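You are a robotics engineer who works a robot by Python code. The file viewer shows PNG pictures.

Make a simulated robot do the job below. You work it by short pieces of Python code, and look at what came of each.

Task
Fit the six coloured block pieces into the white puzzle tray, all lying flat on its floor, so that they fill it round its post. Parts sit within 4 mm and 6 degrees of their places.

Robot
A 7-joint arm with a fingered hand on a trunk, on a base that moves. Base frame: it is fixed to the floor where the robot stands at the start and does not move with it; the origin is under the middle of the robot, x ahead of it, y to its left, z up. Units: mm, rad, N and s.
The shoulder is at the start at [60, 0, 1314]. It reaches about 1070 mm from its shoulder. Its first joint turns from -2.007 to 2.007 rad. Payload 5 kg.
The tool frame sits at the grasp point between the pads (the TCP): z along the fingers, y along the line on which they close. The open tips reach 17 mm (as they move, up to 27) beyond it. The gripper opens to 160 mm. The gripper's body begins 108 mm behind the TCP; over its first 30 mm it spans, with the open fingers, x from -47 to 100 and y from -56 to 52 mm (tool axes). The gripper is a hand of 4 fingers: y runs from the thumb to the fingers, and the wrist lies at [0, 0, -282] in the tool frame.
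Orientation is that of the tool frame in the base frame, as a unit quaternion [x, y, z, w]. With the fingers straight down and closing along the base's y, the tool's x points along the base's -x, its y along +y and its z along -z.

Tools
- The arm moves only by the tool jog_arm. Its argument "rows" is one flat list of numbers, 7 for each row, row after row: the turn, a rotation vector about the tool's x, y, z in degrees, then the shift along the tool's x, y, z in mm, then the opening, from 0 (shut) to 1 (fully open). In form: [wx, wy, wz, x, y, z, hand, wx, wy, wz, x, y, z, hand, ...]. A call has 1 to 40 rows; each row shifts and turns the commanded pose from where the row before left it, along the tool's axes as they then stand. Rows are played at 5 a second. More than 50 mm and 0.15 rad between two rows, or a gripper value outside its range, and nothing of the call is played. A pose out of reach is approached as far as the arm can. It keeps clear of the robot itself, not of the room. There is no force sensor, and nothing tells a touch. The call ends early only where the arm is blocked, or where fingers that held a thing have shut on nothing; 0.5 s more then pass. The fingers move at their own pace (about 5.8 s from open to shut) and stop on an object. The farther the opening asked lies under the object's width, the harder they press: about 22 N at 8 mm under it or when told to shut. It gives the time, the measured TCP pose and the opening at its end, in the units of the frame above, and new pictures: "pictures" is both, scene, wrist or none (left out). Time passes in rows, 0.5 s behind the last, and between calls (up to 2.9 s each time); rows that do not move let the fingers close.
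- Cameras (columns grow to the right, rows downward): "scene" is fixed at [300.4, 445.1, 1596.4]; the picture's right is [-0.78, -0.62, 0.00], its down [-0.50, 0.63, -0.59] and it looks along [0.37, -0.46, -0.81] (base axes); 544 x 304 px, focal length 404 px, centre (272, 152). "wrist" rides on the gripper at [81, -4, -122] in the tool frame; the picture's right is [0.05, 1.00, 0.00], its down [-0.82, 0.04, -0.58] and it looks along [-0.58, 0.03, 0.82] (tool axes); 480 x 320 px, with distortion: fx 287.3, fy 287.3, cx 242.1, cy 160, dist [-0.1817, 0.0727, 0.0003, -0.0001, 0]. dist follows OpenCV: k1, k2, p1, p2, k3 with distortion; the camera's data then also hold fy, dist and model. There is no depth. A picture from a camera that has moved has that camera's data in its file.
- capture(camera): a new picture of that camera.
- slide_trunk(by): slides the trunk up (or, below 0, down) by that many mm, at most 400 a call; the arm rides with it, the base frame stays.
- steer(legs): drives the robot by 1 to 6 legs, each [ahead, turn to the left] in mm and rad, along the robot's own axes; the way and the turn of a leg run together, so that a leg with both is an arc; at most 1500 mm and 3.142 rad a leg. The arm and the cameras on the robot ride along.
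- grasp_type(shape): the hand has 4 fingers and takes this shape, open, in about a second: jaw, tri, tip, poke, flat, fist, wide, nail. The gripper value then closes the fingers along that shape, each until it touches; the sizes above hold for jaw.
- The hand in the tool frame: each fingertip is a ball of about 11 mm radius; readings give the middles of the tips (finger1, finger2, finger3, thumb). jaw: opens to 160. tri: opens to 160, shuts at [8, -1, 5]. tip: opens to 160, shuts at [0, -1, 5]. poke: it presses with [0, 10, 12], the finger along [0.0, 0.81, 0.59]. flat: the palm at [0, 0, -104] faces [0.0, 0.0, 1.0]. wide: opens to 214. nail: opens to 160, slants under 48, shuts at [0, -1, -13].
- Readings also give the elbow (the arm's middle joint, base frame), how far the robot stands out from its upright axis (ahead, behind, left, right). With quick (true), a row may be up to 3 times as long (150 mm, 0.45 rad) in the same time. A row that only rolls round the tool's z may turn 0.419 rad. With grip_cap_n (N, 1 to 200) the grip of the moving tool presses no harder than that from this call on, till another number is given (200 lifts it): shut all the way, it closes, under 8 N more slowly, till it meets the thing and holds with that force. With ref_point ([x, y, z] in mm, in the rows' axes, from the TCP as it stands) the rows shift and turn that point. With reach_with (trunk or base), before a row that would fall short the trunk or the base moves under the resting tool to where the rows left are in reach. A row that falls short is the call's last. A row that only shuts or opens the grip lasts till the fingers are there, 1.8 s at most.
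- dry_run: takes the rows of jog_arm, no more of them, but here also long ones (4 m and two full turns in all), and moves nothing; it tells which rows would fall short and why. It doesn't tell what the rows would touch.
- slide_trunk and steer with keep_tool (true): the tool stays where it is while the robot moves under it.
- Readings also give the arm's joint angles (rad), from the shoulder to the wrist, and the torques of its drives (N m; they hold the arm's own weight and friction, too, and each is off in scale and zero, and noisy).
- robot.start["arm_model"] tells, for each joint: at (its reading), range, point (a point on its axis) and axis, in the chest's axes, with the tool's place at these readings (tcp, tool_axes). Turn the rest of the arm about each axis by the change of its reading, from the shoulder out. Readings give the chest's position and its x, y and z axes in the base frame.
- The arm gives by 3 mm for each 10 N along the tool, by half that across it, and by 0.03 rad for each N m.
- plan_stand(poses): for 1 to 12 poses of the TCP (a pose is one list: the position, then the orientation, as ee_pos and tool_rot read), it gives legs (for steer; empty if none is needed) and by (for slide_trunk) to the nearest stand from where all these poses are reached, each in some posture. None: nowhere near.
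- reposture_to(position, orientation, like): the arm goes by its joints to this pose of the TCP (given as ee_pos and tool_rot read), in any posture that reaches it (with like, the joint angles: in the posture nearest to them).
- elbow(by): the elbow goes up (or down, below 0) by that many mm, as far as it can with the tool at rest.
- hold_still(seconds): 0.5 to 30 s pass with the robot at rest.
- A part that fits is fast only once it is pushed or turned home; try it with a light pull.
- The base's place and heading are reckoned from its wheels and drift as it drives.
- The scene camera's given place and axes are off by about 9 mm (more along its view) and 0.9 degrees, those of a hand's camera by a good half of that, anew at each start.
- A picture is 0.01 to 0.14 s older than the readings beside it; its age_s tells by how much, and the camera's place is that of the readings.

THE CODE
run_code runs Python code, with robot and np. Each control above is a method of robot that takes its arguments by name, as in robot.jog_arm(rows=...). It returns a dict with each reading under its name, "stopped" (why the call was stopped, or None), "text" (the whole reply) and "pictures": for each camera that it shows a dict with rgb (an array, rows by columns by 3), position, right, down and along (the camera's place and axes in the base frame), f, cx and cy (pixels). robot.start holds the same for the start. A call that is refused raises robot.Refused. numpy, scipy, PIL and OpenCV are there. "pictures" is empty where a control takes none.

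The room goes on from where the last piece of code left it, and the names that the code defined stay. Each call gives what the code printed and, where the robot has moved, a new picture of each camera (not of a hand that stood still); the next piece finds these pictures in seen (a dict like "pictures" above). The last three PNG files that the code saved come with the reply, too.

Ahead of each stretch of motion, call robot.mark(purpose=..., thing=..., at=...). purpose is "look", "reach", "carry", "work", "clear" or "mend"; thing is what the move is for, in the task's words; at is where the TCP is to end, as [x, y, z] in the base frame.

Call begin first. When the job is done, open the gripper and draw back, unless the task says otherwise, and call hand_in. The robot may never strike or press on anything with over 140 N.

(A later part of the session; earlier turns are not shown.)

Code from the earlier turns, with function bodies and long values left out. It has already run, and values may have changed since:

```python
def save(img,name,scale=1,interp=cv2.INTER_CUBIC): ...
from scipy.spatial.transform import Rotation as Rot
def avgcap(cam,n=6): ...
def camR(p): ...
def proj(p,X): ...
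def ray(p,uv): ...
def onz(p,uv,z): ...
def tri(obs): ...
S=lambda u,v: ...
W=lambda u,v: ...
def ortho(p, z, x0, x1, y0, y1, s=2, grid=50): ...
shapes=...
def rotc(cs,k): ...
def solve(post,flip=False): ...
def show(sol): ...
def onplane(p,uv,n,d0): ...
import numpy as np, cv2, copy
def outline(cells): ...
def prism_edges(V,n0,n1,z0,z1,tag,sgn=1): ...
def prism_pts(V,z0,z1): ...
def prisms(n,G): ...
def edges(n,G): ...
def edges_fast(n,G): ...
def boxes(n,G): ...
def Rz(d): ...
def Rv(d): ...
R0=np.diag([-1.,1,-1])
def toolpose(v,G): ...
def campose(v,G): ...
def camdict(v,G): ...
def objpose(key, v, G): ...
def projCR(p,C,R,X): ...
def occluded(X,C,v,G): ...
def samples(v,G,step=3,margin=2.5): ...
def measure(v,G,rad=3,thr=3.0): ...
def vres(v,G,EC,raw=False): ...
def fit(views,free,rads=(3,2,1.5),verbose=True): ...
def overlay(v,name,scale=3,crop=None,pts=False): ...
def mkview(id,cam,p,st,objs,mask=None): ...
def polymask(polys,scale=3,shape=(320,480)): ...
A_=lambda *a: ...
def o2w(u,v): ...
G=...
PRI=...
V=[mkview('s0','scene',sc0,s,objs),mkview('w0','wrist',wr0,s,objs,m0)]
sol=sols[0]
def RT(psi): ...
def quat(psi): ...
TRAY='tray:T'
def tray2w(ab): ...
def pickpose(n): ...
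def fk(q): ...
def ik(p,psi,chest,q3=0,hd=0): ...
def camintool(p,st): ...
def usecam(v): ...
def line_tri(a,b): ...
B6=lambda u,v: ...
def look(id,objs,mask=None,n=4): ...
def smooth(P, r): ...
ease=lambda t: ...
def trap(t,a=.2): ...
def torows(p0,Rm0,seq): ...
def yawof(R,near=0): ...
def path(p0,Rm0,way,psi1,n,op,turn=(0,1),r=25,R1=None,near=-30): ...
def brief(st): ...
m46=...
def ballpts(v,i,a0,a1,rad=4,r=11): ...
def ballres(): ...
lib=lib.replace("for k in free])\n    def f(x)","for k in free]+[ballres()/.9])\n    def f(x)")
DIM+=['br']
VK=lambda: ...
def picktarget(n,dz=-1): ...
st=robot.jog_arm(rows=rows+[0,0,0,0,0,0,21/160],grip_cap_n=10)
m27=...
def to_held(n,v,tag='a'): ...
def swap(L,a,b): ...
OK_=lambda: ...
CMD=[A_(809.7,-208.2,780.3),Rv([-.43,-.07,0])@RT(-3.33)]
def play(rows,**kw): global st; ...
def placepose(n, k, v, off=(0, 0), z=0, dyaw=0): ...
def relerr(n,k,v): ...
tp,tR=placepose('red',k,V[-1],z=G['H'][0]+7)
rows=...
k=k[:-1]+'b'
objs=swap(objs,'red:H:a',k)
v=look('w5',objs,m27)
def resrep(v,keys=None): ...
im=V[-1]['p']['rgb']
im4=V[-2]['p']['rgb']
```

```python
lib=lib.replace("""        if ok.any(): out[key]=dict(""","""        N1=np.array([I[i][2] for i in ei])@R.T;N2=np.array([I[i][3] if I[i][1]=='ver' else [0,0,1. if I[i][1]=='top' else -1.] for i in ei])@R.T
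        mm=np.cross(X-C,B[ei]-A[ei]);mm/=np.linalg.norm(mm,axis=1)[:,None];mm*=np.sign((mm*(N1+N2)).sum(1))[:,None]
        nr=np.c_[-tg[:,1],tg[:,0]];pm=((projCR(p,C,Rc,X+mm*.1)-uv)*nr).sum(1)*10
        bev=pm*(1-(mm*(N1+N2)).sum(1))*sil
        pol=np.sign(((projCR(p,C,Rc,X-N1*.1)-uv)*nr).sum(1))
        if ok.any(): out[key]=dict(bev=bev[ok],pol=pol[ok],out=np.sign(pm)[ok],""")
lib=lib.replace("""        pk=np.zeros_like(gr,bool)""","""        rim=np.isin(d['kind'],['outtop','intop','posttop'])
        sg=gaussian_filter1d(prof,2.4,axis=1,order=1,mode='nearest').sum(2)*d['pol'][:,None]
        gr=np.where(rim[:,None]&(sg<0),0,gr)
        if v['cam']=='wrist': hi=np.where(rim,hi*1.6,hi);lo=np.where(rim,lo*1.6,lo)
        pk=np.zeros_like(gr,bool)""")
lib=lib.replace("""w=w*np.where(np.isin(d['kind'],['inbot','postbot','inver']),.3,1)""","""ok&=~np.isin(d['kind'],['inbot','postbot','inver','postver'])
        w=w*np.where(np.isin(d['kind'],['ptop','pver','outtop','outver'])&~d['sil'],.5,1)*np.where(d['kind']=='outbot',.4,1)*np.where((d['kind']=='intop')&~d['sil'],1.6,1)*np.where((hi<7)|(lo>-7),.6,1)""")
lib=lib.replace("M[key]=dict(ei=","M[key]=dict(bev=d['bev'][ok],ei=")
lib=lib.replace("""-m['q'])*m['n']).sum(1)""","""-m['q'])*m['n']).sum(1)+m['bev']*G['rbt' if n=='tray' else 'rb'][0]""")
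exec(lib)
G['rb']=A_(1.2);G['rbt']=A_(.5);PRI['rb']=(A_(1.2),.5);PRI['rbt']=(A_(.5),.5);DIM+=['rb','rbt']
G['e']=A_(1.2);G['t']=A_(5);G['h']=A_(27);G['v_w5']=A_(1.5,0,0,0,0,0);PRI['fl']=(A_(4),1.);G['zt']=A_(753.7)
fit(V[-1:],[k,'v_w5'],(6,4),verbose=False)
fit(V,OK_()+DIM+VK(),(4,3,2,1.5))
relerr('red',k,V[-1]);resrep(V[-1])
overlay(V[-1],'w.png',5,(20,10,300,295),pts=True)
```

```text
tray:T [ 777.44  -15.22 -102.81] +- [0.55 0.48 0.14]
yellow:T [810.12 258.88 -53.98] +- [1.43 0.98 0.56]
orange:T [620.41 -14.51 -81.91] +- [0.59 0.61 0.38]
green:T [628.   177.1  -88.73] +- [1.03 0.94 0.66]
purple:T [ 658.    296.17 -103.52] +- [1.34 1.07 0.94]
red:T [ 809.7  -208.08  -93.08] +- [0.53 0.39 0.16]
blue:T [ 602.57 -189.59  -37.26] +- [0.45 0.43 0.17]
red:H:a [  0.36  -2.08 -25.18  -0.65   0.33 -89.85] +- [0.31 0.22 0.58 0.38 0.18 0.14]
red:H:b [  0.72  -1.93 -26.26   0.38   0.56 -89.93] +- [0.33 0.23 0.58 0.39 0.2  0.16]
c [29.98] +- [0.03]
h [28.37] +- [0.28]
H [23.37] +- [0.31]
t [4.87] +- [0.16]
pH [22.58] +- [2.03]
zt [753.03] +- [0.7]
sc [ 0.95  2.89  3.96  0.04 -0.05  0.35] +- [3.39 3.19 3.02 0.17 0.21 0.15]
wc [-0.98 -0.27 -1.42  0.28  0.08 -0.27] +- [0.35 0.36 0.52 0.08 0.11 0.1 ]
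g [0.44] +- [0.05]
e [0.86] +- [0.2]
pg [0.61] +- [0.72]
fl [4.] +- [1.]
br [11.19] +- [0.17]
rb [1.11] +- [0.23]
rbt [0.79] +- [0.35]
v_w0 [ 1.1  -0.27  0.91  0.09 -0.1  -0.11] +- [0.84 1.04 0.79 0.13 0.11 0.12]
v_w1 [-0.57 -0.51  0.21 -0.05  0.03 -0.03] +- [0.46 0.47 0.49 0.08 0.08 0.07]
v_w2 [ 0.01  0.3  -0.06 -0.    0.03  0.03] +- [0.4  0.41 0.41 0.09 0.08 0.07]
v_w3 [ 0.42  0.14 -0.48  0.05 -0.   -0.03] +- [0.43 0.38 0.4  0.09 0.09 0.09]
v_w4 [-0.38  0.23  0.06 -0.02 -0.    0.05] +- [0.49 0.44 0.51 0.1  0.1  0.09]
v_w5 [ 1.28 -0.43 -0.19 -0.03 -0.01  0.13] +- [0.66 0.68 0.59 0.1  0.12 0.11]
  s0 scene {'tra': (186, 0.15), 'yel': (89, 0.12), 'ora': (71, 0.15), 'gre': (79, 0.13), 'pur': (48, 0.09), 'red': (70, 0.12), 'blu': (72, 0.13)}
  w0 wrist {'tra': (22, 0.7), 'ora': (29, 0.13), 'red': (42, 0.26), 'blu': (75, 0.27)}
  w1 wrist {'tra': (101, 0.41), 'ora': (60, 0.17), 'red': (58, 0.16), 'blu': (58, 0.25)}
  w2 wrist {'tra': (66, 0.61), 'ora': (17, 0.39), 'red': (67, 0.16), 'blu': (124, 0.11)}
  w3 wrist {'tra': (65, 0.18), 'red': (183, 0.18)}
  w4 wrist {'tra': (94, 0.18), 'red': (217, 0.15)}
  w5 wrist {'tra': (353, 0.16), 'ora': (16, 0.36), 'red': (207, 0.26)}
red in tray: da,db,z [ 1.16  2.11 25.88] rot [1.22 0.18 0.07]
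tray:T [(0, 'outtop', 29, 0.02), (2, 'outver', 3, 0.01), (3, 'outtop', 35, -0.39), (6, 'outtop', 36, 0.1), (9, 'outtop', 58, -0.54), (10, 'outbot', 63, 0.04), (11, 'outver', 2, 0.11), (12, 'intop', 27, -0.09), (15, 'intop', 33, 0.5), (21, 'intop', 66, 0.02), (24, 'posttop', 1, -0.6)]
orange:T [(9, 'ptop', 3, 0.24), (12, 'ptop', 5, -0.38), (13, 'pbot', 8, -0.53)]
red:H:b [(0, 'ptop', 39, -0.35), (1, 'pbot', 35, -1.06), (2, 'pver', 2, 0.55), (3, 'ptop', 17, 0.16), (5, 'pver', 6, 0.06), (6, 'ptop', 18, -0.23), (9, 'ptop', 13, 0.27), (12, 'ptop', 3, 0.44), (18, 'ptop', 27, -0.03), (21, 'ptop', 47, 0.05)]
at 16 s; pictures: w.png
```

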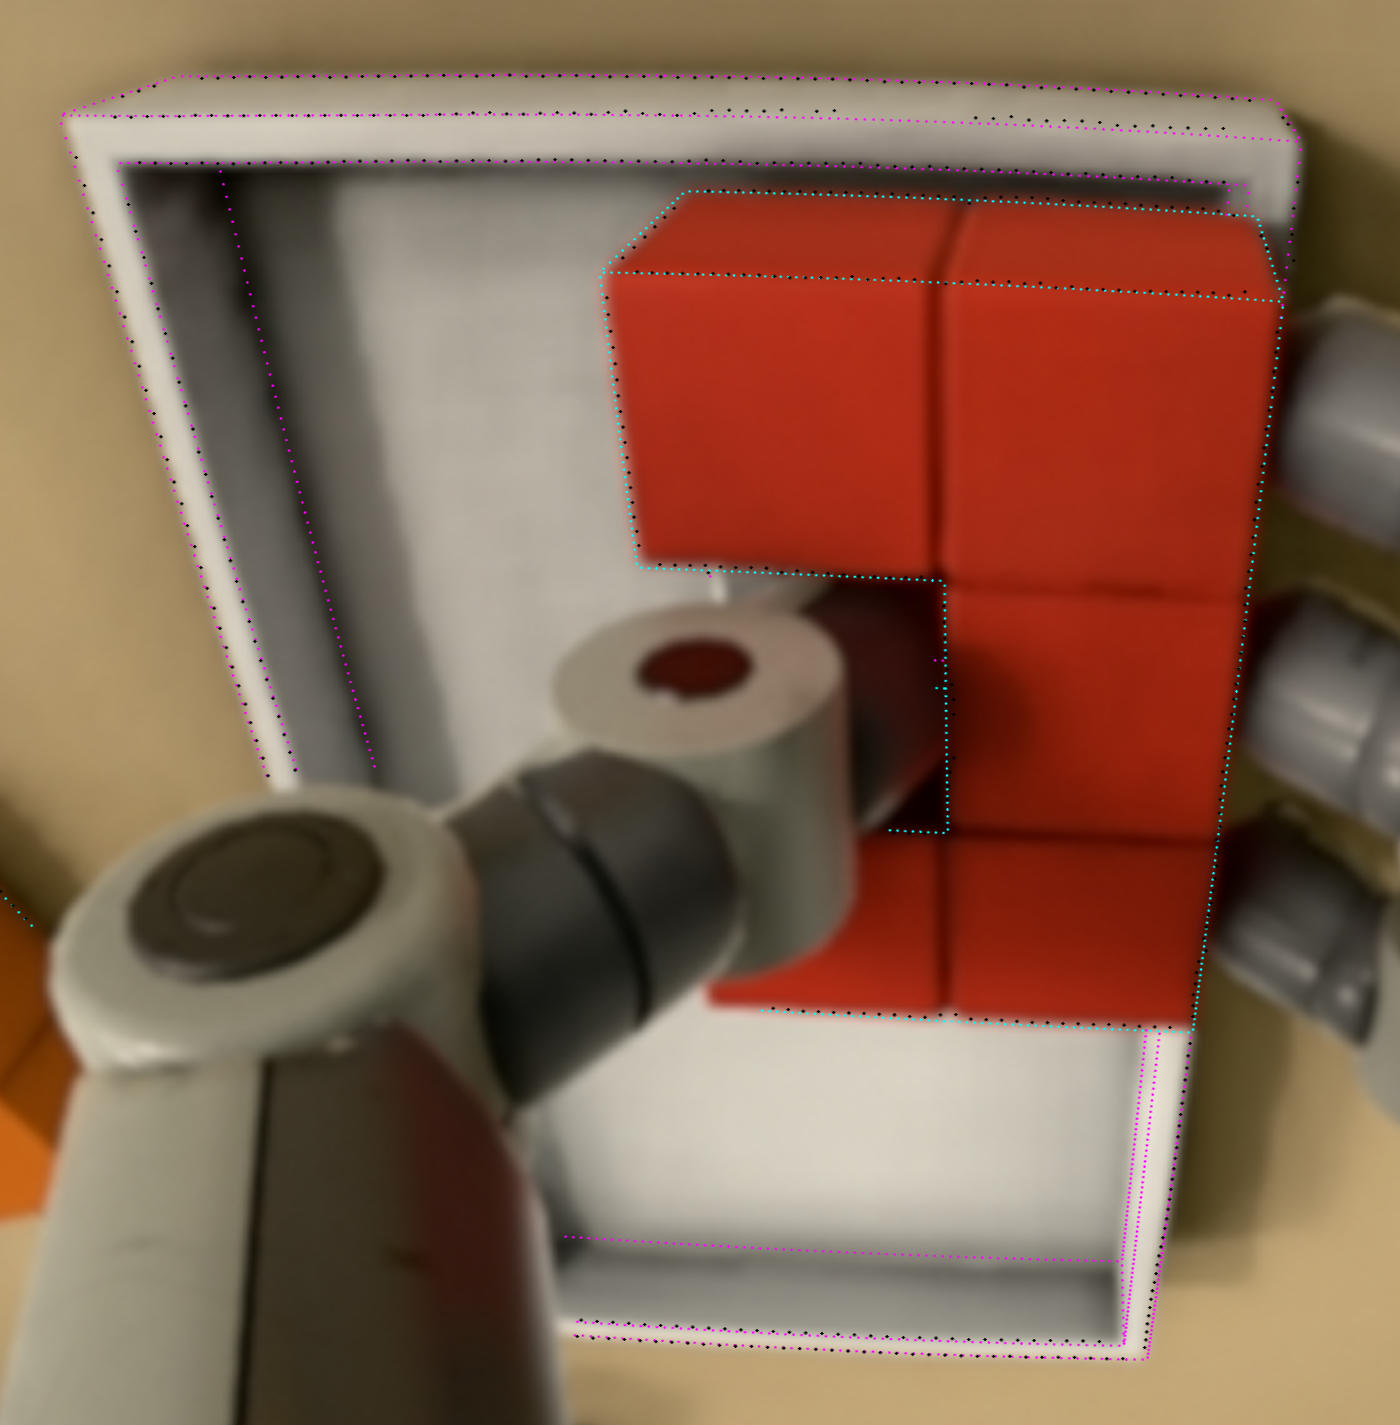

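```python
def nudge(da,db,dz,op,n=1,rot=(0,0,0),**kw):
    R=Rz(G[TRAY][2]);d=R@A_(da,db,dz);w=R@A_(*rot)
    seq=[(CMD[0]+d*(i+1)/n,Rv(w*(i+1)/n)@CMD[1],op) for i in range(n)]
    play(torows(*CMD,seq),**kw)
cnt=[5]
def held_look(n,mask,rads=(4,2,1.5),crop=None,extra=()):
    global k,objs
    cnt[0]+=1;id='w%d'%cnt[0];k2=n+':H:'+id;G[k2]=G[k].copy();objs=swap(objs,k,k2);k=k2
    v=look(id,objs,mask);fit([v],[k,'v_'+id]+list(extra),rads);r=relerr(n,k,v)
    overlay(v,'w.png',3 if crop is None else 5,crop);return r
nudge(-.8,-1.8,-2,21)
held_look('red',m27)
```

```text
{'stopped': None, 'time_s': 16.1, 'ee_pos': [834.2, 32.4, 802.3], 'opening': 25.7, 'fingertips': [[30.0, 23.0, 6.2], [0.4, 23.1, 6.3], [-30.0, 23.4, 6.4], [-0.2, -24.3, 4.4]], 'joint angles': [-0.258, 0.986, -0.279, 1.522, 0.161, 0.784, -0.169], 'joint torques': [-0.77, -32.36, -3.39, -9.65, -0.15, 0.02, -0.28], 'chest position': [160.6, 0.1, 1184.1]}
CMD [835.03  33.91 805.41] [  -0.43   -0.47 -103.18]
wrist noise 2.378489541689147
tcp by cam [833.75  32.14 804.67] [  -0.53   -0.74 -103.01] ee [834.2, 32.4, 802.3] fk [ 673.21   36.88 -380.54] [  -0.33   -0.63 -102.69]
red:H:w6 [  0.19  -1.69 -25.59   0.26   1.   -90.09] +- [0.17 0.28 0.24 0.48 0.18 0.29]
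v_w6 [ 2.36  0.41 -1.63 -0.03 -0.02  0.18] +- [0.13 0.07 0.19 0.06 0.1  0.05]
  w6 wrist {'tra': (358, 0.15), 'ora': (17, 0.41), 'red': (163, 0.26)}
red in tray: da,db,z [ 0.73  0.35 24.4 ] rot [ 1.14  0.63 -0.1 ]
at 16 s; pictures: scene, wrist, w.png
```

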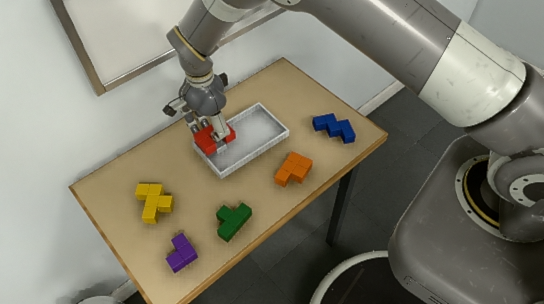

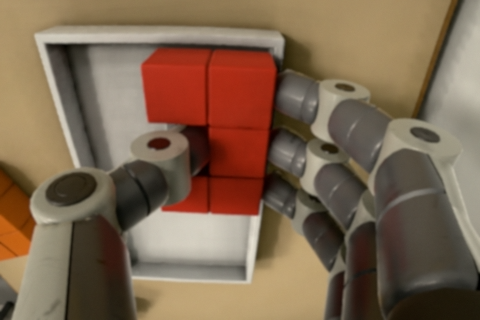

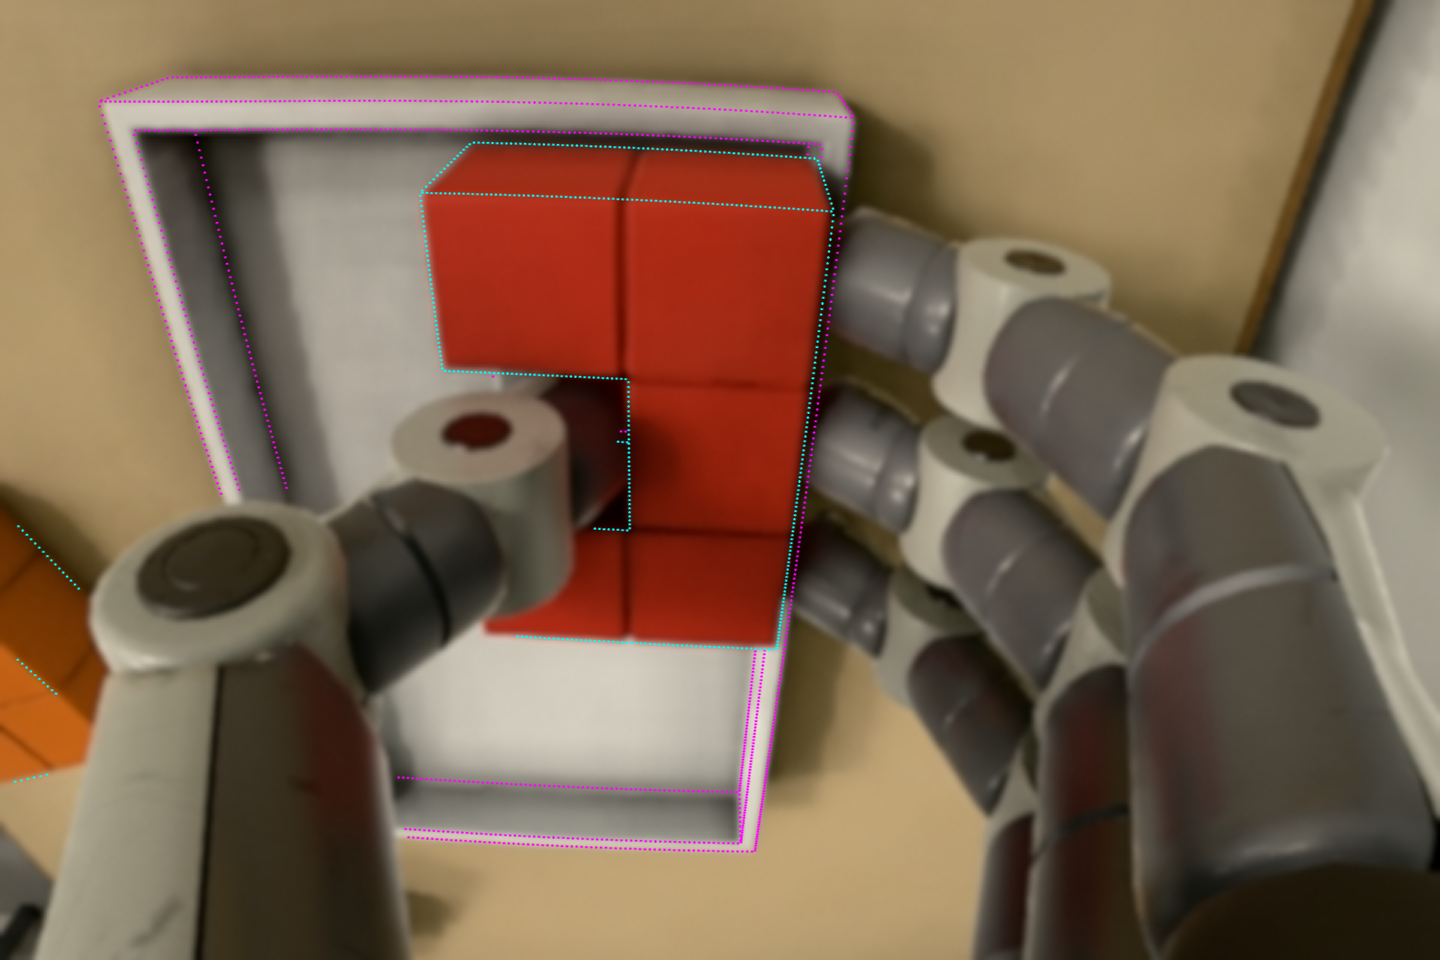

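```python
def nudges(L,op,**kw):
    R=Rz(G[TRAY][2]);seq=[];p,Q=CMD
    for l in L:
        p=p+R@A_(*l[:3])
        if len(l)>3: Q=Rv(R@A_(*l[3:6]))@Q
        seq.append((p,Q,op))
    play(torows(*CMD,seq),**kw)
def look(id,objs,mask=None,n=4):
    p=avgcap('wrist',n);v=mkview(id,'wrist',p,st,objs,mask);usecam(v)
    a,R=fk(st['joint angles']);Ca=np.array(st['chest axes']).T;a=Ca@a+st['chest position'];R=Rot.from_matrix(Ca@R).as_matrix()
    print('tcp by cam',v['tp'],np.degrees(Rot.from_matrix(v['tR']@R0).as_euler('xyz')),'fk',a,np.degrees(Rot.from_matrix(R@R0).as_euler('xyz')))
    v['fk']=(a,R);v['cmd']=(CMD[0].copy(),CMD[1].copy())
    v['tp']=(v['tp']+a+v['ee'][0])/3;v['tR']=Rot.from_matrix([v['tR'],R,v['ee'][1]]).mean().as_matrix()
    G['v_'+id]=np.zeros(6);PRI['v_'+id]=(np.zeros(6),A_(.7,.7,.7,.1,.1,.1));V.append(v)
    return v
PRI['v_w6']=(np.zeros(6),A_(1.2,1.2,1.2,.1,.1,.1))
nudges([(-.8,0,-1),(0,0,-2),(0,0,-3),(0,0,-1.5)],21)
held_look('red',m27);print(toolpose(V[-1],G)[0]);relerr('red','red:H:b',V[-1])
```

```text
{'stopped': None, 'time_s': 17.2, 'ee_pos': [834.6, 34.2, 796.2], 'opening': 25.7, 'fingertips': [[30.0, 23.0, 6.2], [0.4, 23.1, 6.3], [-30.0, 23.4, 6.4], [-0.2, -24.3, 4.4]], 'joint angles': [-0.257, 0.998, -0.276, 1.517, 0.166, 0.775, -0.166], 'joint torques': [-1.1, -32.86, -3.21, -9.21, -0.07, -0.04, -0.35], 'chest position': [160.5, 0.1, 1184.1]}
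CMD [835.21  34.69 797.91] [  -0.43   -0.47 -103.18]
wrist noise 1.0880129630366504
tcp by cam [834.59  33.62 796.63] [   0.81   -0.32 -103.  ] fk [834.13  33.95 797.3 ] [   0.71   -0.19 -103.04]
red:H:w7 [  0.75  -1.85 -26.25   0.38   0.56 -89.86] +- [0.15 0.19 0.22 0.4  0.18 0.15]
v_w7 [ 1.75 -0.25 -0.67 -0.07 -0.03  0.08] +- [0.11 0.06 0.16 0.05 0.08 0.04]
  w7 wrist {'tra': (378, 0.18), 'ora': (14, 0.38), 'red': (169, 0.24)}
red in tray: da,db,z [ 0.14 -0.04 16.75] rot [1.13 0.27 0.04]
[836.18  33.68 796.04]
red in tray: da,db,z [ 0.1  -0.12 16.74] rot [ 1.12  0.27 -0.02]
at 17 s; pictures: scene, wrist, w.png
```

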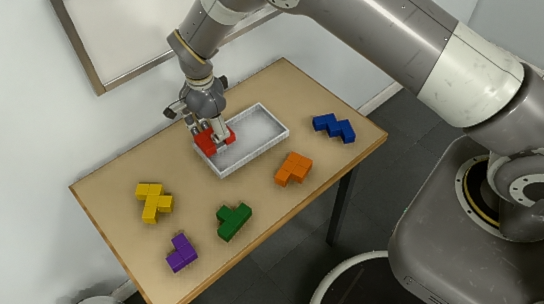

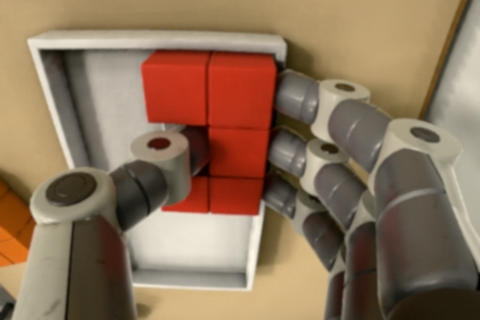

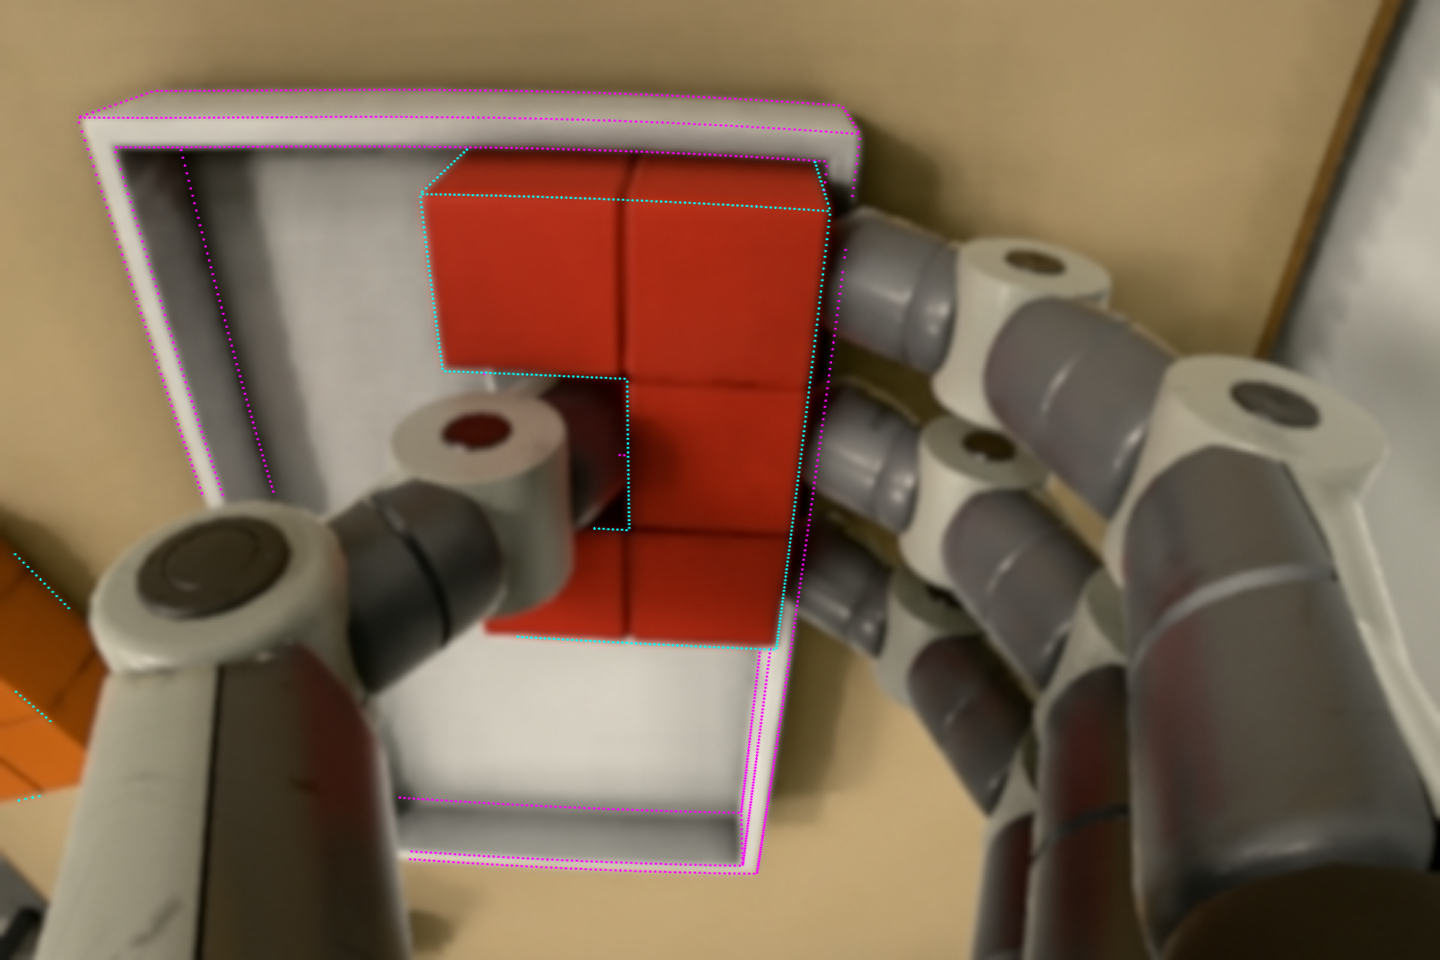

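```python
robot.mark(purpose='clear',thing='red block piece',at=[836,34,794])
play(torows(*CMD,[(CMD[0]+[0,0,-2],CMD[1],21),(CMD[0]+[0,0,-2],CMD[1],42)]))
def placed_look(n,mask,rads=(5,3,2,1.5)):
    global k,objs
    cnt[0]+=1;id='w%d'%cnt[0];oa,ob,kk,_=sol[n][1];c=G['c'][0]
    k2=n+':X:'+id;G[k2]=A_((oa-3)*c,(ob-1.5)*c,G['fl'][0],0,0,90*kk);objs=swap(objs,k,k2);k=k2
    v=look(id,objs,mask);fit([v],[k,'v_'+id],rads);relerr(n,k,v);overlay(v,'w.png')
placed_look('red',m46|m27)
```

```text
{'stopped': None, 'time_s': 18.7, 'ee_pos': [834.7, 34.4, 795.3], 'opening': 44.8, 'fingertips': [[30.0, 31.1, 7.6], [-0.1, 30.5, 6.8], [-29.9, 30.5, 6.8], [1.2, -37.1, 3.8]], 'joint angles': [-0.257, 1.002, -0.276, 1.511, 0.164, 0.778, -0.166], 'joint torques': [-1.4, -29.53, -3.31, -7.76, -0.11, 0.03, -0.32], 'chest position': [160.4, -0.0, 1184.1]}
CMD [835.21  34.69 795.91] [  -0.43   -0.47 -103.18]
wrist noise 4.061190328365515
tcp by cam [835.26  35.03 796.5 ] [   0.61   -0.32 -103.02] fk [835.16  34.11 796.53] [   0.68   -0.23 -102.96]
red:X:w8 [-60.07  46.01   6.12   0.22   0.31 270.17] +- [0.2  0.28 0.31 0.61 0.25 0.17]
v_w8 [ 1.29 -1.   -0.67 -0.03 -0.1   0.09] +- [0.1  0.06 0.16 0.05 0.09 0.04]
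  w8 wrist {'tra': (397, 0.19), 'ora': (2, 0.4), 'red': (138, 0.16)}
red in tray: da,db,z [-0.11  1.05  6.12] rot [0.22 0.31 0.17]
at 19 s; pictures: scene, wrist, w.png
```

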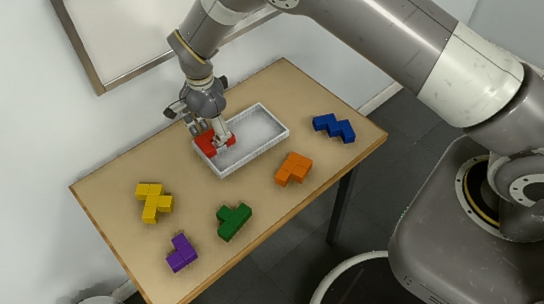

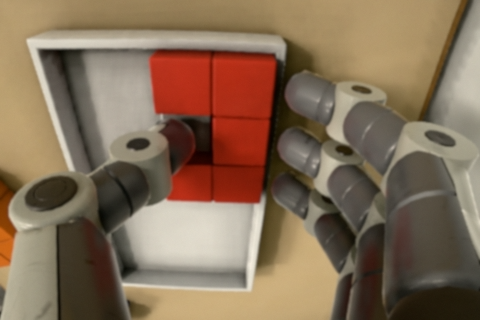

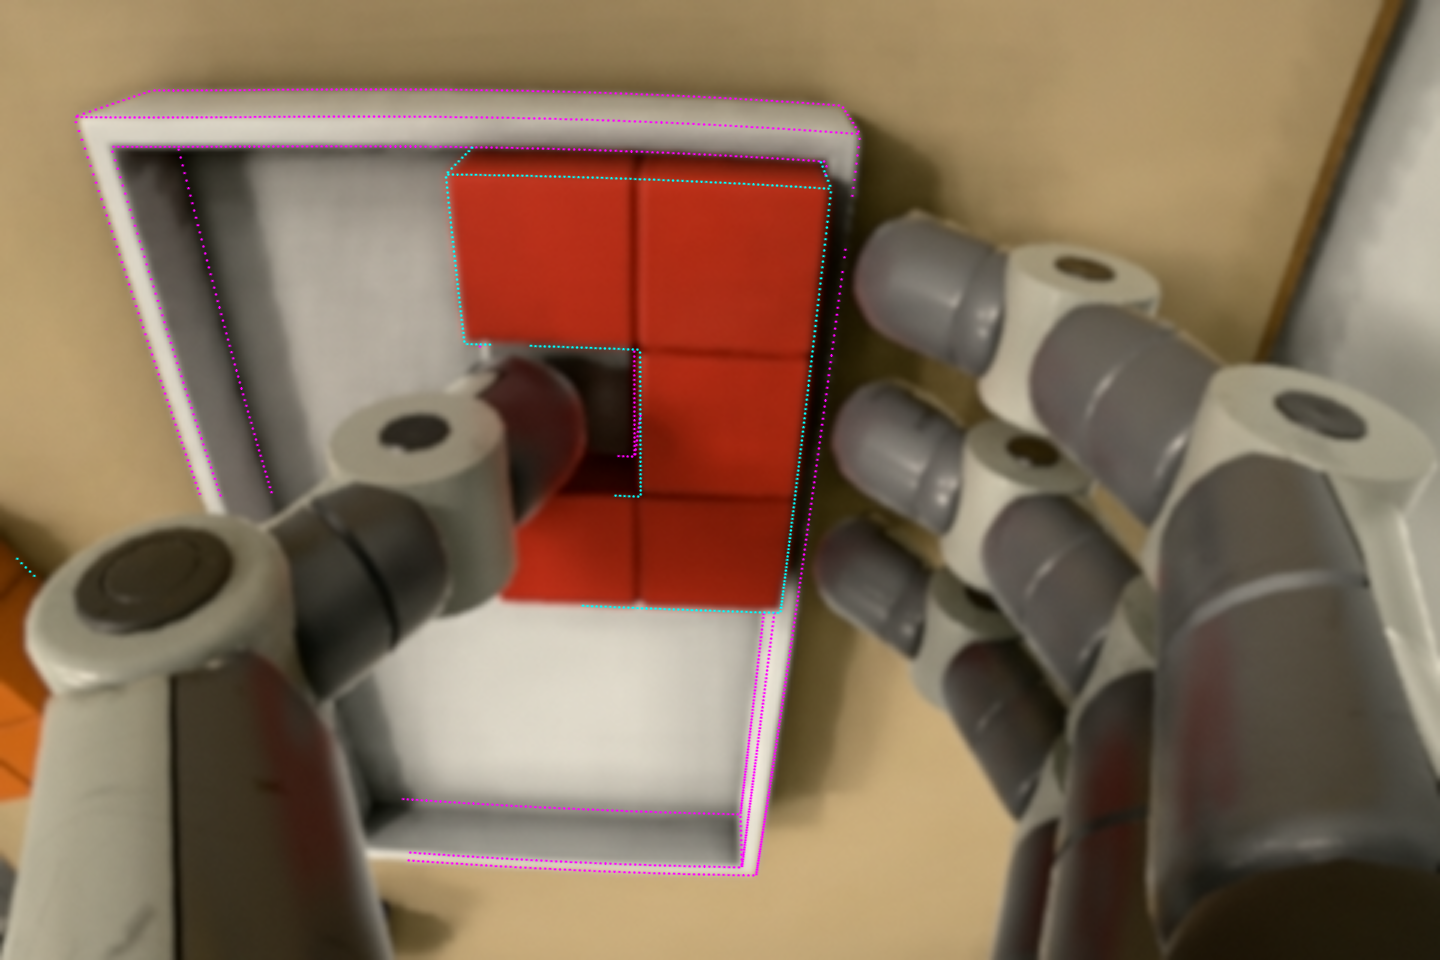

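```python
def settle(n):
    global k,objs
    k2=n+':F';G[k2]=G[k][[0,1,5]].copy();objs=swap(objs,k,k2)
    for v in V: v['objs']=swap(v['objs'],k,k2)
    del G[k];k=None
def merge(keys,to):
    for v in V: v['objs']=[to if o in keys else o for o in v['objs']]
    for q in keys:
        if q!=to: del G[q]
settle('red');merge(['red:H:w6','red:H:w7'],'red:H:b');G['fl']=A_(6);PRI['fl']=(A_(5),2.)
fit(V,OK_()+DIM+VK(),(2,1.5),verbose=DIM+['tray:T','orange:T','red:F']+VK())
tg,ps=picktarget('orange',.5);print(tg,ps)
rows,seq=path(*CMD,[CMD[0]+[-2,0,42],[tg[0]+4,tg[1],836],tg],ps,16,lambda t:42 if t<.2 else 76,turn=(.2,.8),r=30,near=-100)
print(robot.dry_run(rows=rows)['text'])
robot.mark(purpose='reach',thing='orange block piece',at=[float(x) for x in tg])
play(rows)
cnt[0]+=1;v=look('w%d'%cnt[0],objs,None);overlay(v,'w.png')
```

```text
tray:T [ 776.53  -14.85 -102.79] +- [0.35 0.33 0.1 ]
orange:T [619.66 -13.99 -81.86] +- [0.49 0.53 0.37]
red:F [-60.07  45.82 270.22] +- [0.26 0.16 0.14]
c [29.96] +- [0.03]
h [28.4] +- [0.24]
H [23.73] +- [0.23]
t [4.73] +- [0.11]
pH [22.63] +- [1.65]
zt [753.08] +- [0.57]
sc [-0.02  3.61  4.23  0.06 -0.05  0.31] +- [3.3  3.04 3.02 0.17 0.21 0.13]
wc [-0.88 -0.81 -1.66  0.3   0.28 -0.29] +- [0.29 0.3  0.5  0.06 0.08 0.09]
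g [0.38] +- [0.04]
e [1.06] +- [0.14]
pg [0.71] +- [0.71]
fl [6.47] +- [0.4]
br [11.14] +- [0.17]
rb [1.07] +- [0.2]
rbt [0.49] +- [0.25]
v_w0 [ 0.73 -1.15  1.05  0.07 -0.1  -0.12] +- [0.82 1.   0.78 0.13 0.1  0.12]
v_w1 [-0.64 -0.85  0.18 -0.09  0.04 -0.06] +- [0.45 0.45 0.48 0.08 0.08 0.07]
v_w2 [-0.2   0.07 -0.07 -0.02  0.04  0.  ] +- [0.39 0.4  0.39 0.09 0.07 0.07]
v_w3 [ 0.12  0.44 -0.41  0.03  0.02 -0.03] +- [0.41 0.33 0.35 0.09 0.09 0.09]
v_w4 [-0.48  0.49  0.17 -0.02  0.01  0.04] +- [0.47 0.42 0.5  0.1  0.1  0.09]
v_w5 [ 0.26 -0.02  0.44 -0.01 -0.02  0.05] +- [0.39 0.38 0.39 0.08 0.11 0.07]
v_w6 [ 1.36  0.79 -1.05 -0.01 -0.01  0.09] +- [0.38 0.38 0.38 0.07 0.08 0.06]
v_w7 [ 0.72  0.17 -0.11 -0.06 -0.03  0.01] +- [0.38 0.38 0.37 0.07 0.08 0.06]
v_w8 [ 0.3  -0.6  -0.12 -0.03 -0.06  0.02] +- [0.38 0.38 0.36 0.06 0.09 0.06]
  w7 wrist {'tra': (376, 0.17), 'ora': (14, 0.17), 'red': (170, 0.21)}
  w8 wrist {'tra': (393, 0.19), 'ora': (2, 0.42), 'red': (139, 0.17)}
[606.02 -15.94 781.98] -81.85702130858601
rows 16 max turn 2.8 max step 29.6
every row is in reach
fingertips at the last pose, as now bent (base frame): [[633.0, 18.0, 773.0], [637.0, -12.0, 773.0], [641.0, -41.0, 773.0], [570.0, -21.0, 776.0]]
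{'stopped': None, 'time_s': 22.3, 'ee_pos': [607.5, -16.1, 778.8], 'opening': 75.0, 'fingertips': [[29.2, 47.9, 6.9], [0.4, 47.9, 7.4], [-30.3, 48.3, 7.1], [0.7, -49.9, 5.0]], 'joint angles': [-0.023, 0.735, -0.063, 2.258, 0.25, 0.18, -0.504], 'joint torques': [-1.15, -23.11, -0.72, -4.55, -0.12, -0.12, -0.29], 'chest position': [160.4, 0.1, 1184.5]}
CMD [606.02 -15.94 781.98] [ -0.     0.   -81.86]
wrist noise 2.9766310577640644
tcp by cam [606.92 -15.88 779.91] [ -0.    -0.01 -82.01] fk [606.33 -15.89 780.81] [  0.05   0.16 -82.1 ]
at 22 s; pictures: scene, wrist, w.png
```

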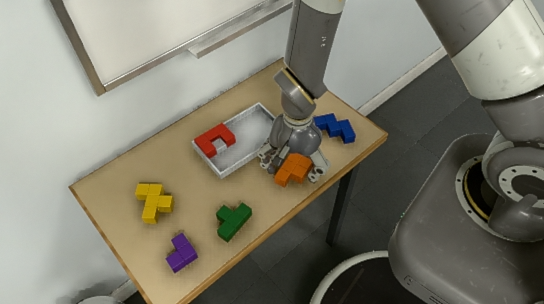

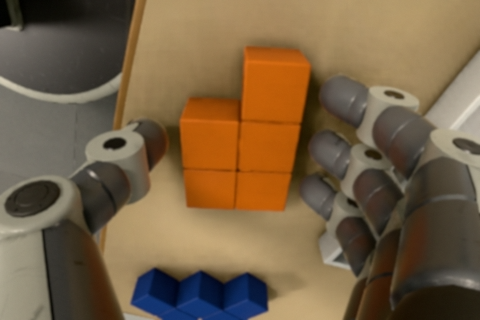

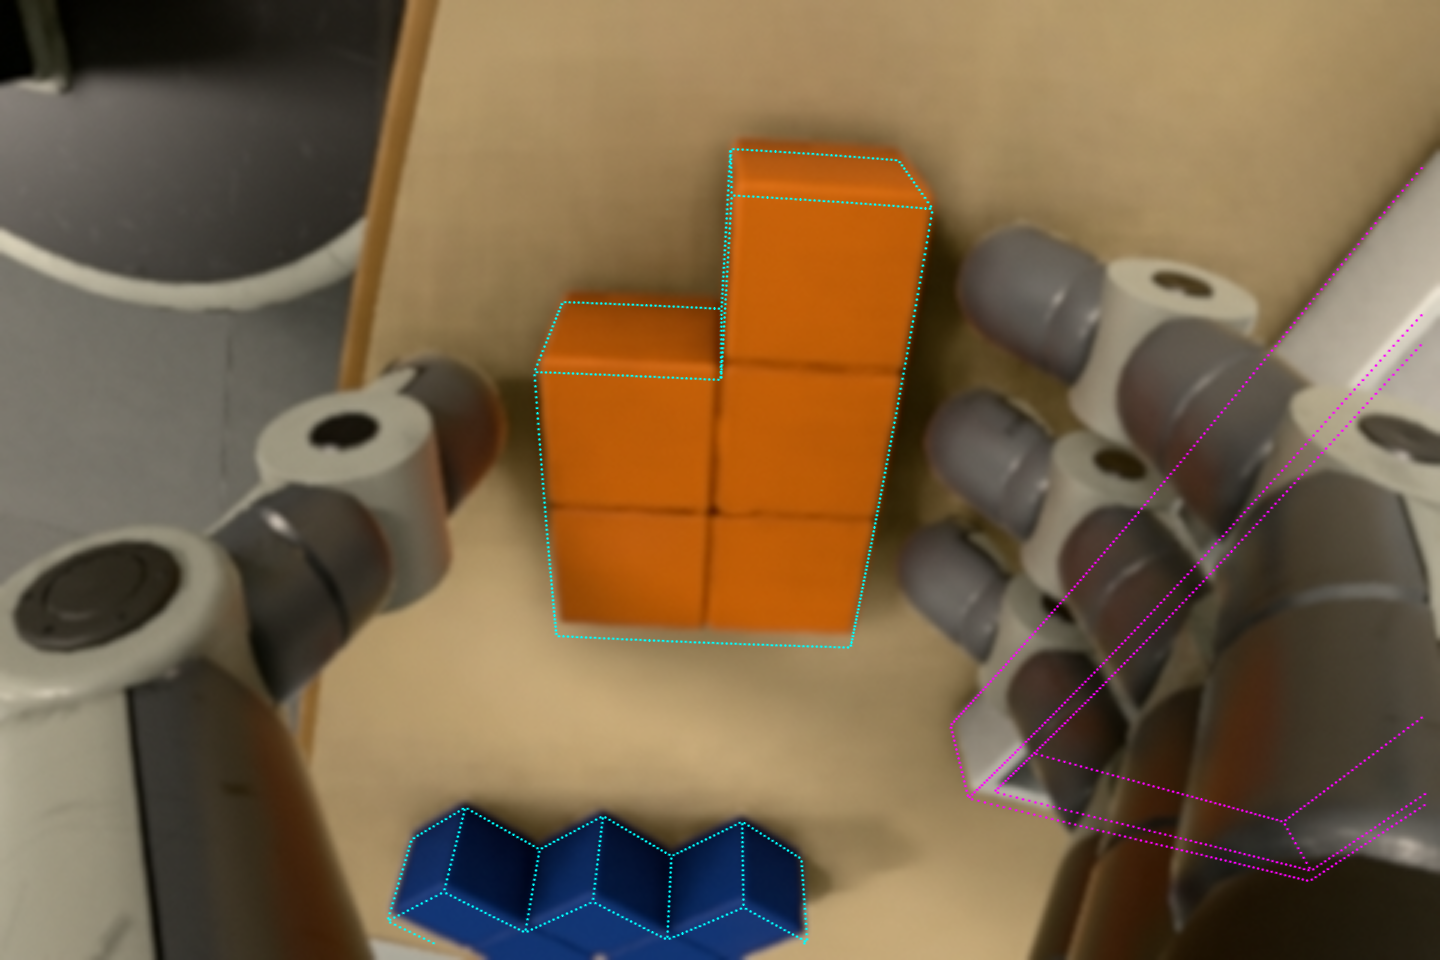

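```python
m75=polymask([[(0,960),(0,545),(70,512),(200,510),(248,475),(245,425),(320,378),(410,342),(480,350),(520,420),(500,480),(465,520),(460,590),(390,625),(295,710),(390,960)],[(1015,960),(1055,830),(965,690),(890,600),(895,540),(950,505),(912,450),(940,385),(985,375),(945,300),(980,220),(1050,210),(1120,245),(1220,248),(1275,300),(1270,340),(1320,372),(1440,380),(1440,960)]])
lib=lib.replace("0,G['h'][0],'p',1)]","0,G['h'][0]+G['dh'+n][0],'p',1)]").replace("h=G['h'][0];cs","h=G['h'][0]+G['dh'+n][0];cs");exec(lib)
for n in shapes: G['dh'+n]=A_(0);PRI['dh'+n]=(A_(0),2.)
V[-1]['mask']=m75
fit(V[-1:],['orange:T'],(8,5,3),verbose=False)
fit(V,OK_()+DIM+VK()+['dh'+n for n in shapes],(3,2,1.5),verbose=DIM+['tray:T','orange:T','blue:T','red:F']+VK()+['dh'+n for n in shapes])
resrep(V[-1]);overlay(V[-1],'w.png',pts=True)
kk_=to_held('orange',V[-1]);print(G[kk_]);del G[kk_]
```

```text
tray:T [ 776.8   -14.53 -102.82] +- [0.31 0.31 0.09]
orange:T [619.92 -13.35 -81.92] +- [0.38 0.41 0.13]
blue:T [ 602.05 -189.11  -37.13] +- [0.38 0.37 0.15]
red:F [-59.97  45.71 270.2 ] +- [0.24 0.15 0.14]
c [29.97] +- [0.03]
h [28.41] +- [0.92]
H [24.] +- [0.21]
t [4.64] +- [0.11]
pH [23.01] +- [1.65]
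zt [752.6] +- [0.55]
sc [-0.76  4.89  3.49  0.13 -0.07  0.44] +- [3.2  2.98 3.14 0.17 0.2  0.13]
wc [-0.79 -0.98 -1.59  0.27  0.33 -0.23] +- [0.29 0.28 0.49 0.05 0.08 0.08]
g [0.37] +- [0.04]
e [1.02] +- [0.13]
pg [0.73] +- [0.71]
fl [6.09] +- [0.42]
br [11.15] +- [0.17]
rb [1.1] +- [0.18]
rbt [0.35] +- [0.26]
v_w0 [ 0.11 -1.02  0.9   0.06 -0.12 -0.16] +- [0.81 0.98 0.77 0.13 0.1  0.12]
v_w1 [-0.82 -0.88  0.05 -0.1   0.05 -0.08] +- [0.44 0.44 0.48 0.08 0.08 0.06]
v_w2 [-0.38  0.18 -0.5  -0.02  0.02  0.  ] +- [0.38 0.39 0.39 0.09 0.08 0.07]
v_w3 [ 0.14  0.53 -0.17  0.03  0.05 -0.03] +- [0.4  0.32 0.36 0.09 0.09 0.09]
v_w4 [-0.52  0.69  0.23 -0.02  0.02  0.04] +- [0.46 0.41 0.5  0.1  0.1  0.09]
v_w5 [ 0.4   0.22  0.24  0.01 -0.04  0.04] +- [0.37 0.36 0.38 0.07 0.1  0.06]
v_w6 [ 1.5   1.02 -1.28  0.01 -0.02  0.09] +- [0.36 0.36 0.37 0.07 0.08 0.06]
v_w7 [ 0.88  0.4  -0.33 -0.05 -0.04  0.01] +- [0.36 0.36 0.35 0.06 0.08 0.06]
v_w8 [ 0.47 -0.37 -0.35 -0.01 -0.06  0.02] +- [0.36 0.36 0.35 0.06 0.09 0.06]
v_w9 [ 0.11 -1.18  1.05 -0.08 -0.02  0.02] +- [0.37 0.4  0.32 0.07 0.08 0.06]
dhyellow [0.25] +- [1.24]
dhorange [0.07] +- [0.92]
dhgreen [-0.7] +- [1.3]
dhpurple [0.05] +- [1.38]
dhred [0.54] +- [0.92]
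dhblue [-0.2] +- [0.92]
  w8 wrist {'tra': (393, 0.21), 'ora': (2, 0.45), 'red': (139, 0.17)}
  w9 wrist {'tra': (53, 0.75), 'ora': (187, 0.19), 'blu': (131, 0.17)}
tray:T [(0, 'outtop', 13, -0.83), (1, 'outbot', 19, -0.87), (3, 'outtop', 5, -0.11), (5, 'outver', 6, 0.1), (12, 'intop', 8, 0.22), (15, 'intop', 2, 0.43)]
orange:T [(3, 'ptop', 19, -0.63), (4, 'pbot', 16, -0.04), (6, 'ptop', 28, 0.01), (8, 'pver', 6, 0.15), (9, 'ptop', 31, 0.02), (12, 'ptop', 47, 0.0), (15, 'ptop', 19, -0.65), (16, 'pbot', 16, 0.0), (17, 'pver', 5, -0.15)]
blue:T [(0, 'ptop', 6, -0.08), (2, 'pver', 7, 0.23), (9, 'ptop', 2, 0.07), (12, 'ptop', 5, -0.01), (13, 'pbot', 6, -0.09), (14, 'pver', 7, -0.32), (15, 'ptop', 7, -0.98), (16, 'pbot', 7, -0.12), (17, 'pver', 7, 0.34), (18, 'ptop', 7, 0.01), (19, 'pbot', 7, -0.0), (20, 'pver', 7, 1.08), (21, 'ptop', 6, -1.02), (22, 'pbot', 6, -0.1), (23, 'pver', 7, 0.52), (24, 'ptop', 8, 0.05), (25, 'pbot', 7, 0.03), (26, 'pver', 7, 0.78), (27, 'ptop', 4, -0.94), (28, 'pbot', 5, -0.08), (29, 'pver', 6, 0.41)]
[ -1.96  13.28 -28.31   0.     0.     0.14]
at 22 s; pictures: w.png
```

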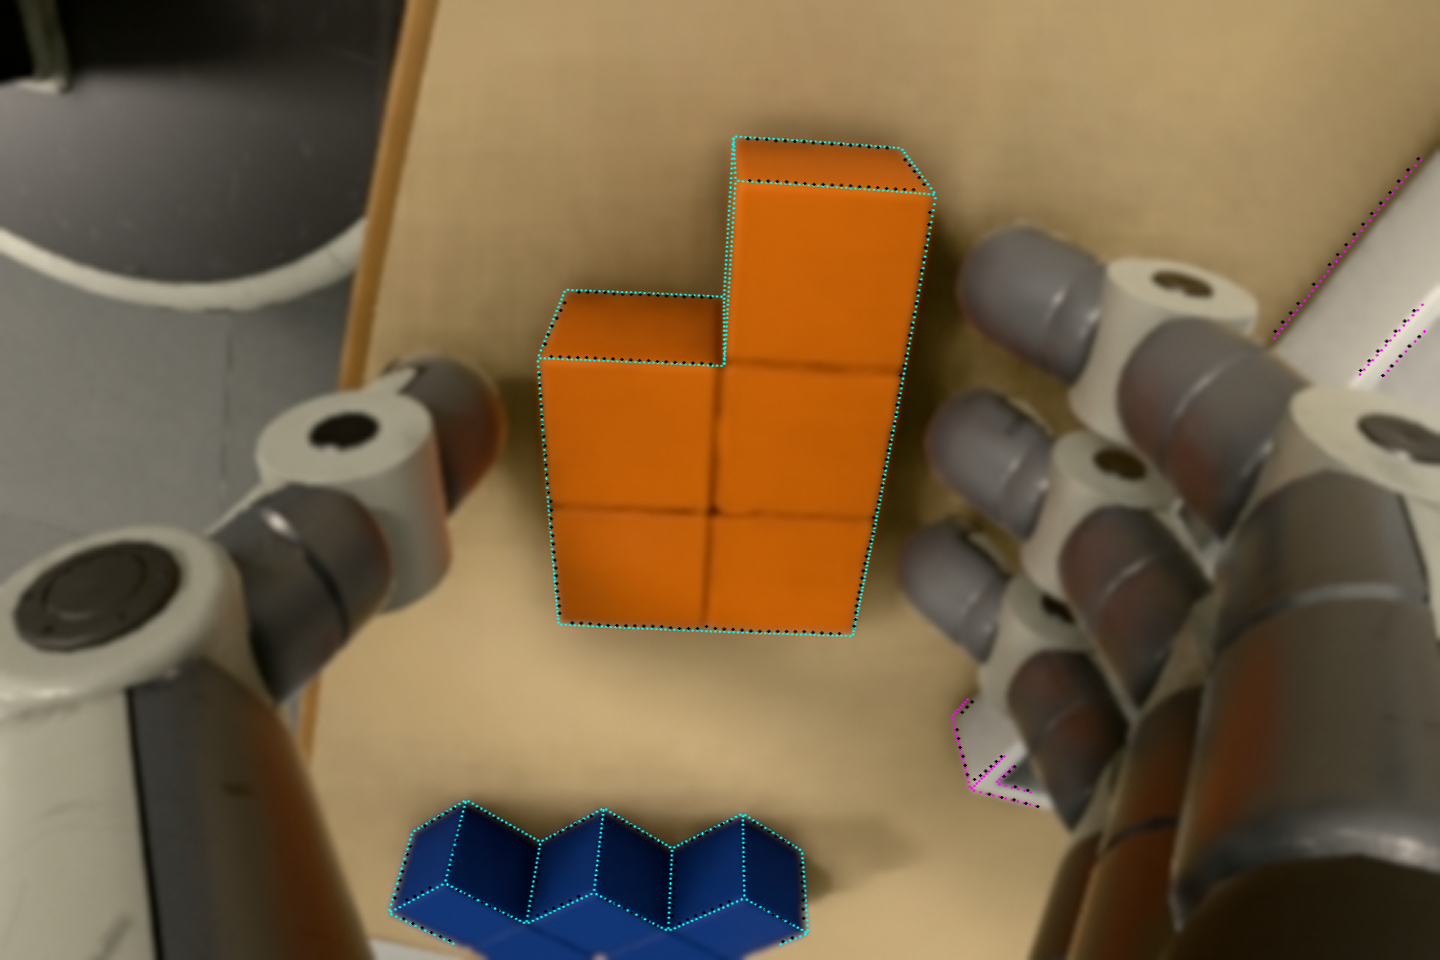

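```python
for n in shapes: G['dh'+n]=A_(0)
fit(V,OK_()+DIM+VK(),(1.5,),verbose=['h','zt','H','fl','tray:T'])
k=to_held('orange',V[-1]);G[k][1]=15-2
tp,tR=placepose('orange',k,V[-1],off=(0,-.2),z=G['fl'][0]+G['h'][0]+6);print(tp,yawof(tR))
rows,seq=path(*CMD,[CMD[0]+[0,0,56],[tp[0],tp[1],840],tp],yawof(tR),19,51,turn=(.15,.92),r=30)
print(robot.dry_run(rows=rows)['text'])
```

```text
tray:T [ 776.75  -14.61 -102.83] +- [0.31 0.31 0.09]
h [28.6] +- [0.19]
H [24.02] +- [0.2]
zt [752.56] +- [0.55]
fl [6.53] +- [0.37]
  w8 wrist {'tra': (393, 0.21), 'ora': (2, 0.47), 'red': (142, 0.18)}
  w9 wrist {'tra': (55, 0.73), 'ora': (187, 0.18), 'blu': (131, 0.24)}
[759.14  52.81 822.11] 77.031991565655
rows 19 max turn 13.6 max step 18.4
every row is in reach
fingertips at the last pose, as now bent (base frame): [[706.0, 34.0, 813.0], [713.0, 63.0, 813.0], [720.0, 93.0, 813.0], [808.0, 41.0, 815.0]]
at 22 s; pictures: scene, wrist
```

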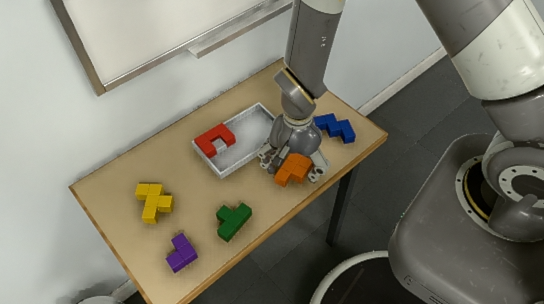

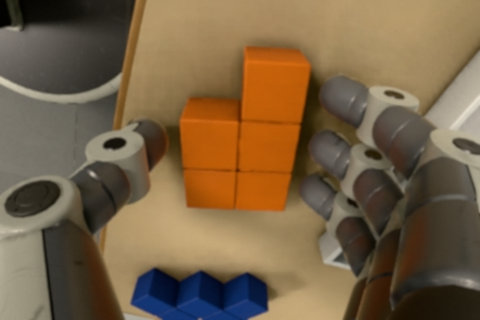

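```python
play([0,0,0,0,0,0,51/160])
assert 50<st['opening']<62
robot.mark(purpose='carry',thing='orange block piece',at=[float(tp[0]),float(tp[1]),797.])
try: play(rows)
except robot.Refused as e:
    print('refused',e)
    rows,seq=path(*CMD,[CMD[0]+[0,0,56],[tp[0],tp[1],840],tp],yawof(tR),28,51,turn=(.1,.95),r=30);play(rows)
cnt[0]+=1;objs=swap(objs,'orange:T',k);v=look('w%d'%cnt[0],objs,None);overlay(v,'w.png')
```

```text
{'stopped': None, 'time_s': 23.7, 'ee_pos': [607.6, -16.1, 778.7], 'opening': 55.5, 'fingertips': [[29.9, 39.3, 6.3], [-0.8, 38.9, 6.0], [-29.9, 39.2, 6.1], [-0.7, -38.8, 4.0]], 'joint angles': [-0.023, 0.735, -0.063, 2.258, 0.25, 0.18, -0.504], 'joint torques': [-1.42, -23.32, -0.84, -4.58, -0.2, -0.1, -0.18], 'chest position': [160.5, -0.0, 1184.5]}
CMD [606.02 -15.94 781.98] [ -0.     0.   -81.86]
refused row 6 steps farther than a row can; nothing moved
rows 28 max turn 8.3 max step 12.5
{'stopped': None, 'time_s': 29.6, 'ee_pos': [759.5, 53.1, 820.4], 'opening': 55.3, 'fingertips': [[29.9, 39.3, 6.3], [-0.8, 38.9, 6.0], [-29.9, 39.2, 6.1], [-0.7, -38.8, 4.0]], 'joint angles': [0.244, 0.873, 0.445, 1.798, -0.794, 0.714, -2.532], 'joint torques': [-1.69, -28.47, 4.66, -7.39, -0.2, 0.0, -0.31], 'chest position': [160.7, 0.1, 1183.9]}
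CMD [759.14  52.81 822.11] [-0.    0.   77.03]
wrist noise 5.085422968037237
tcp by cam [759.27  52.3  820.79] [ 0.02  0.01 76.93] fk [758.14  54.07 820.1 ] [ 0.18  0.08 77.  ]
at 30 s; pictures: scene, wrist, w.png
```

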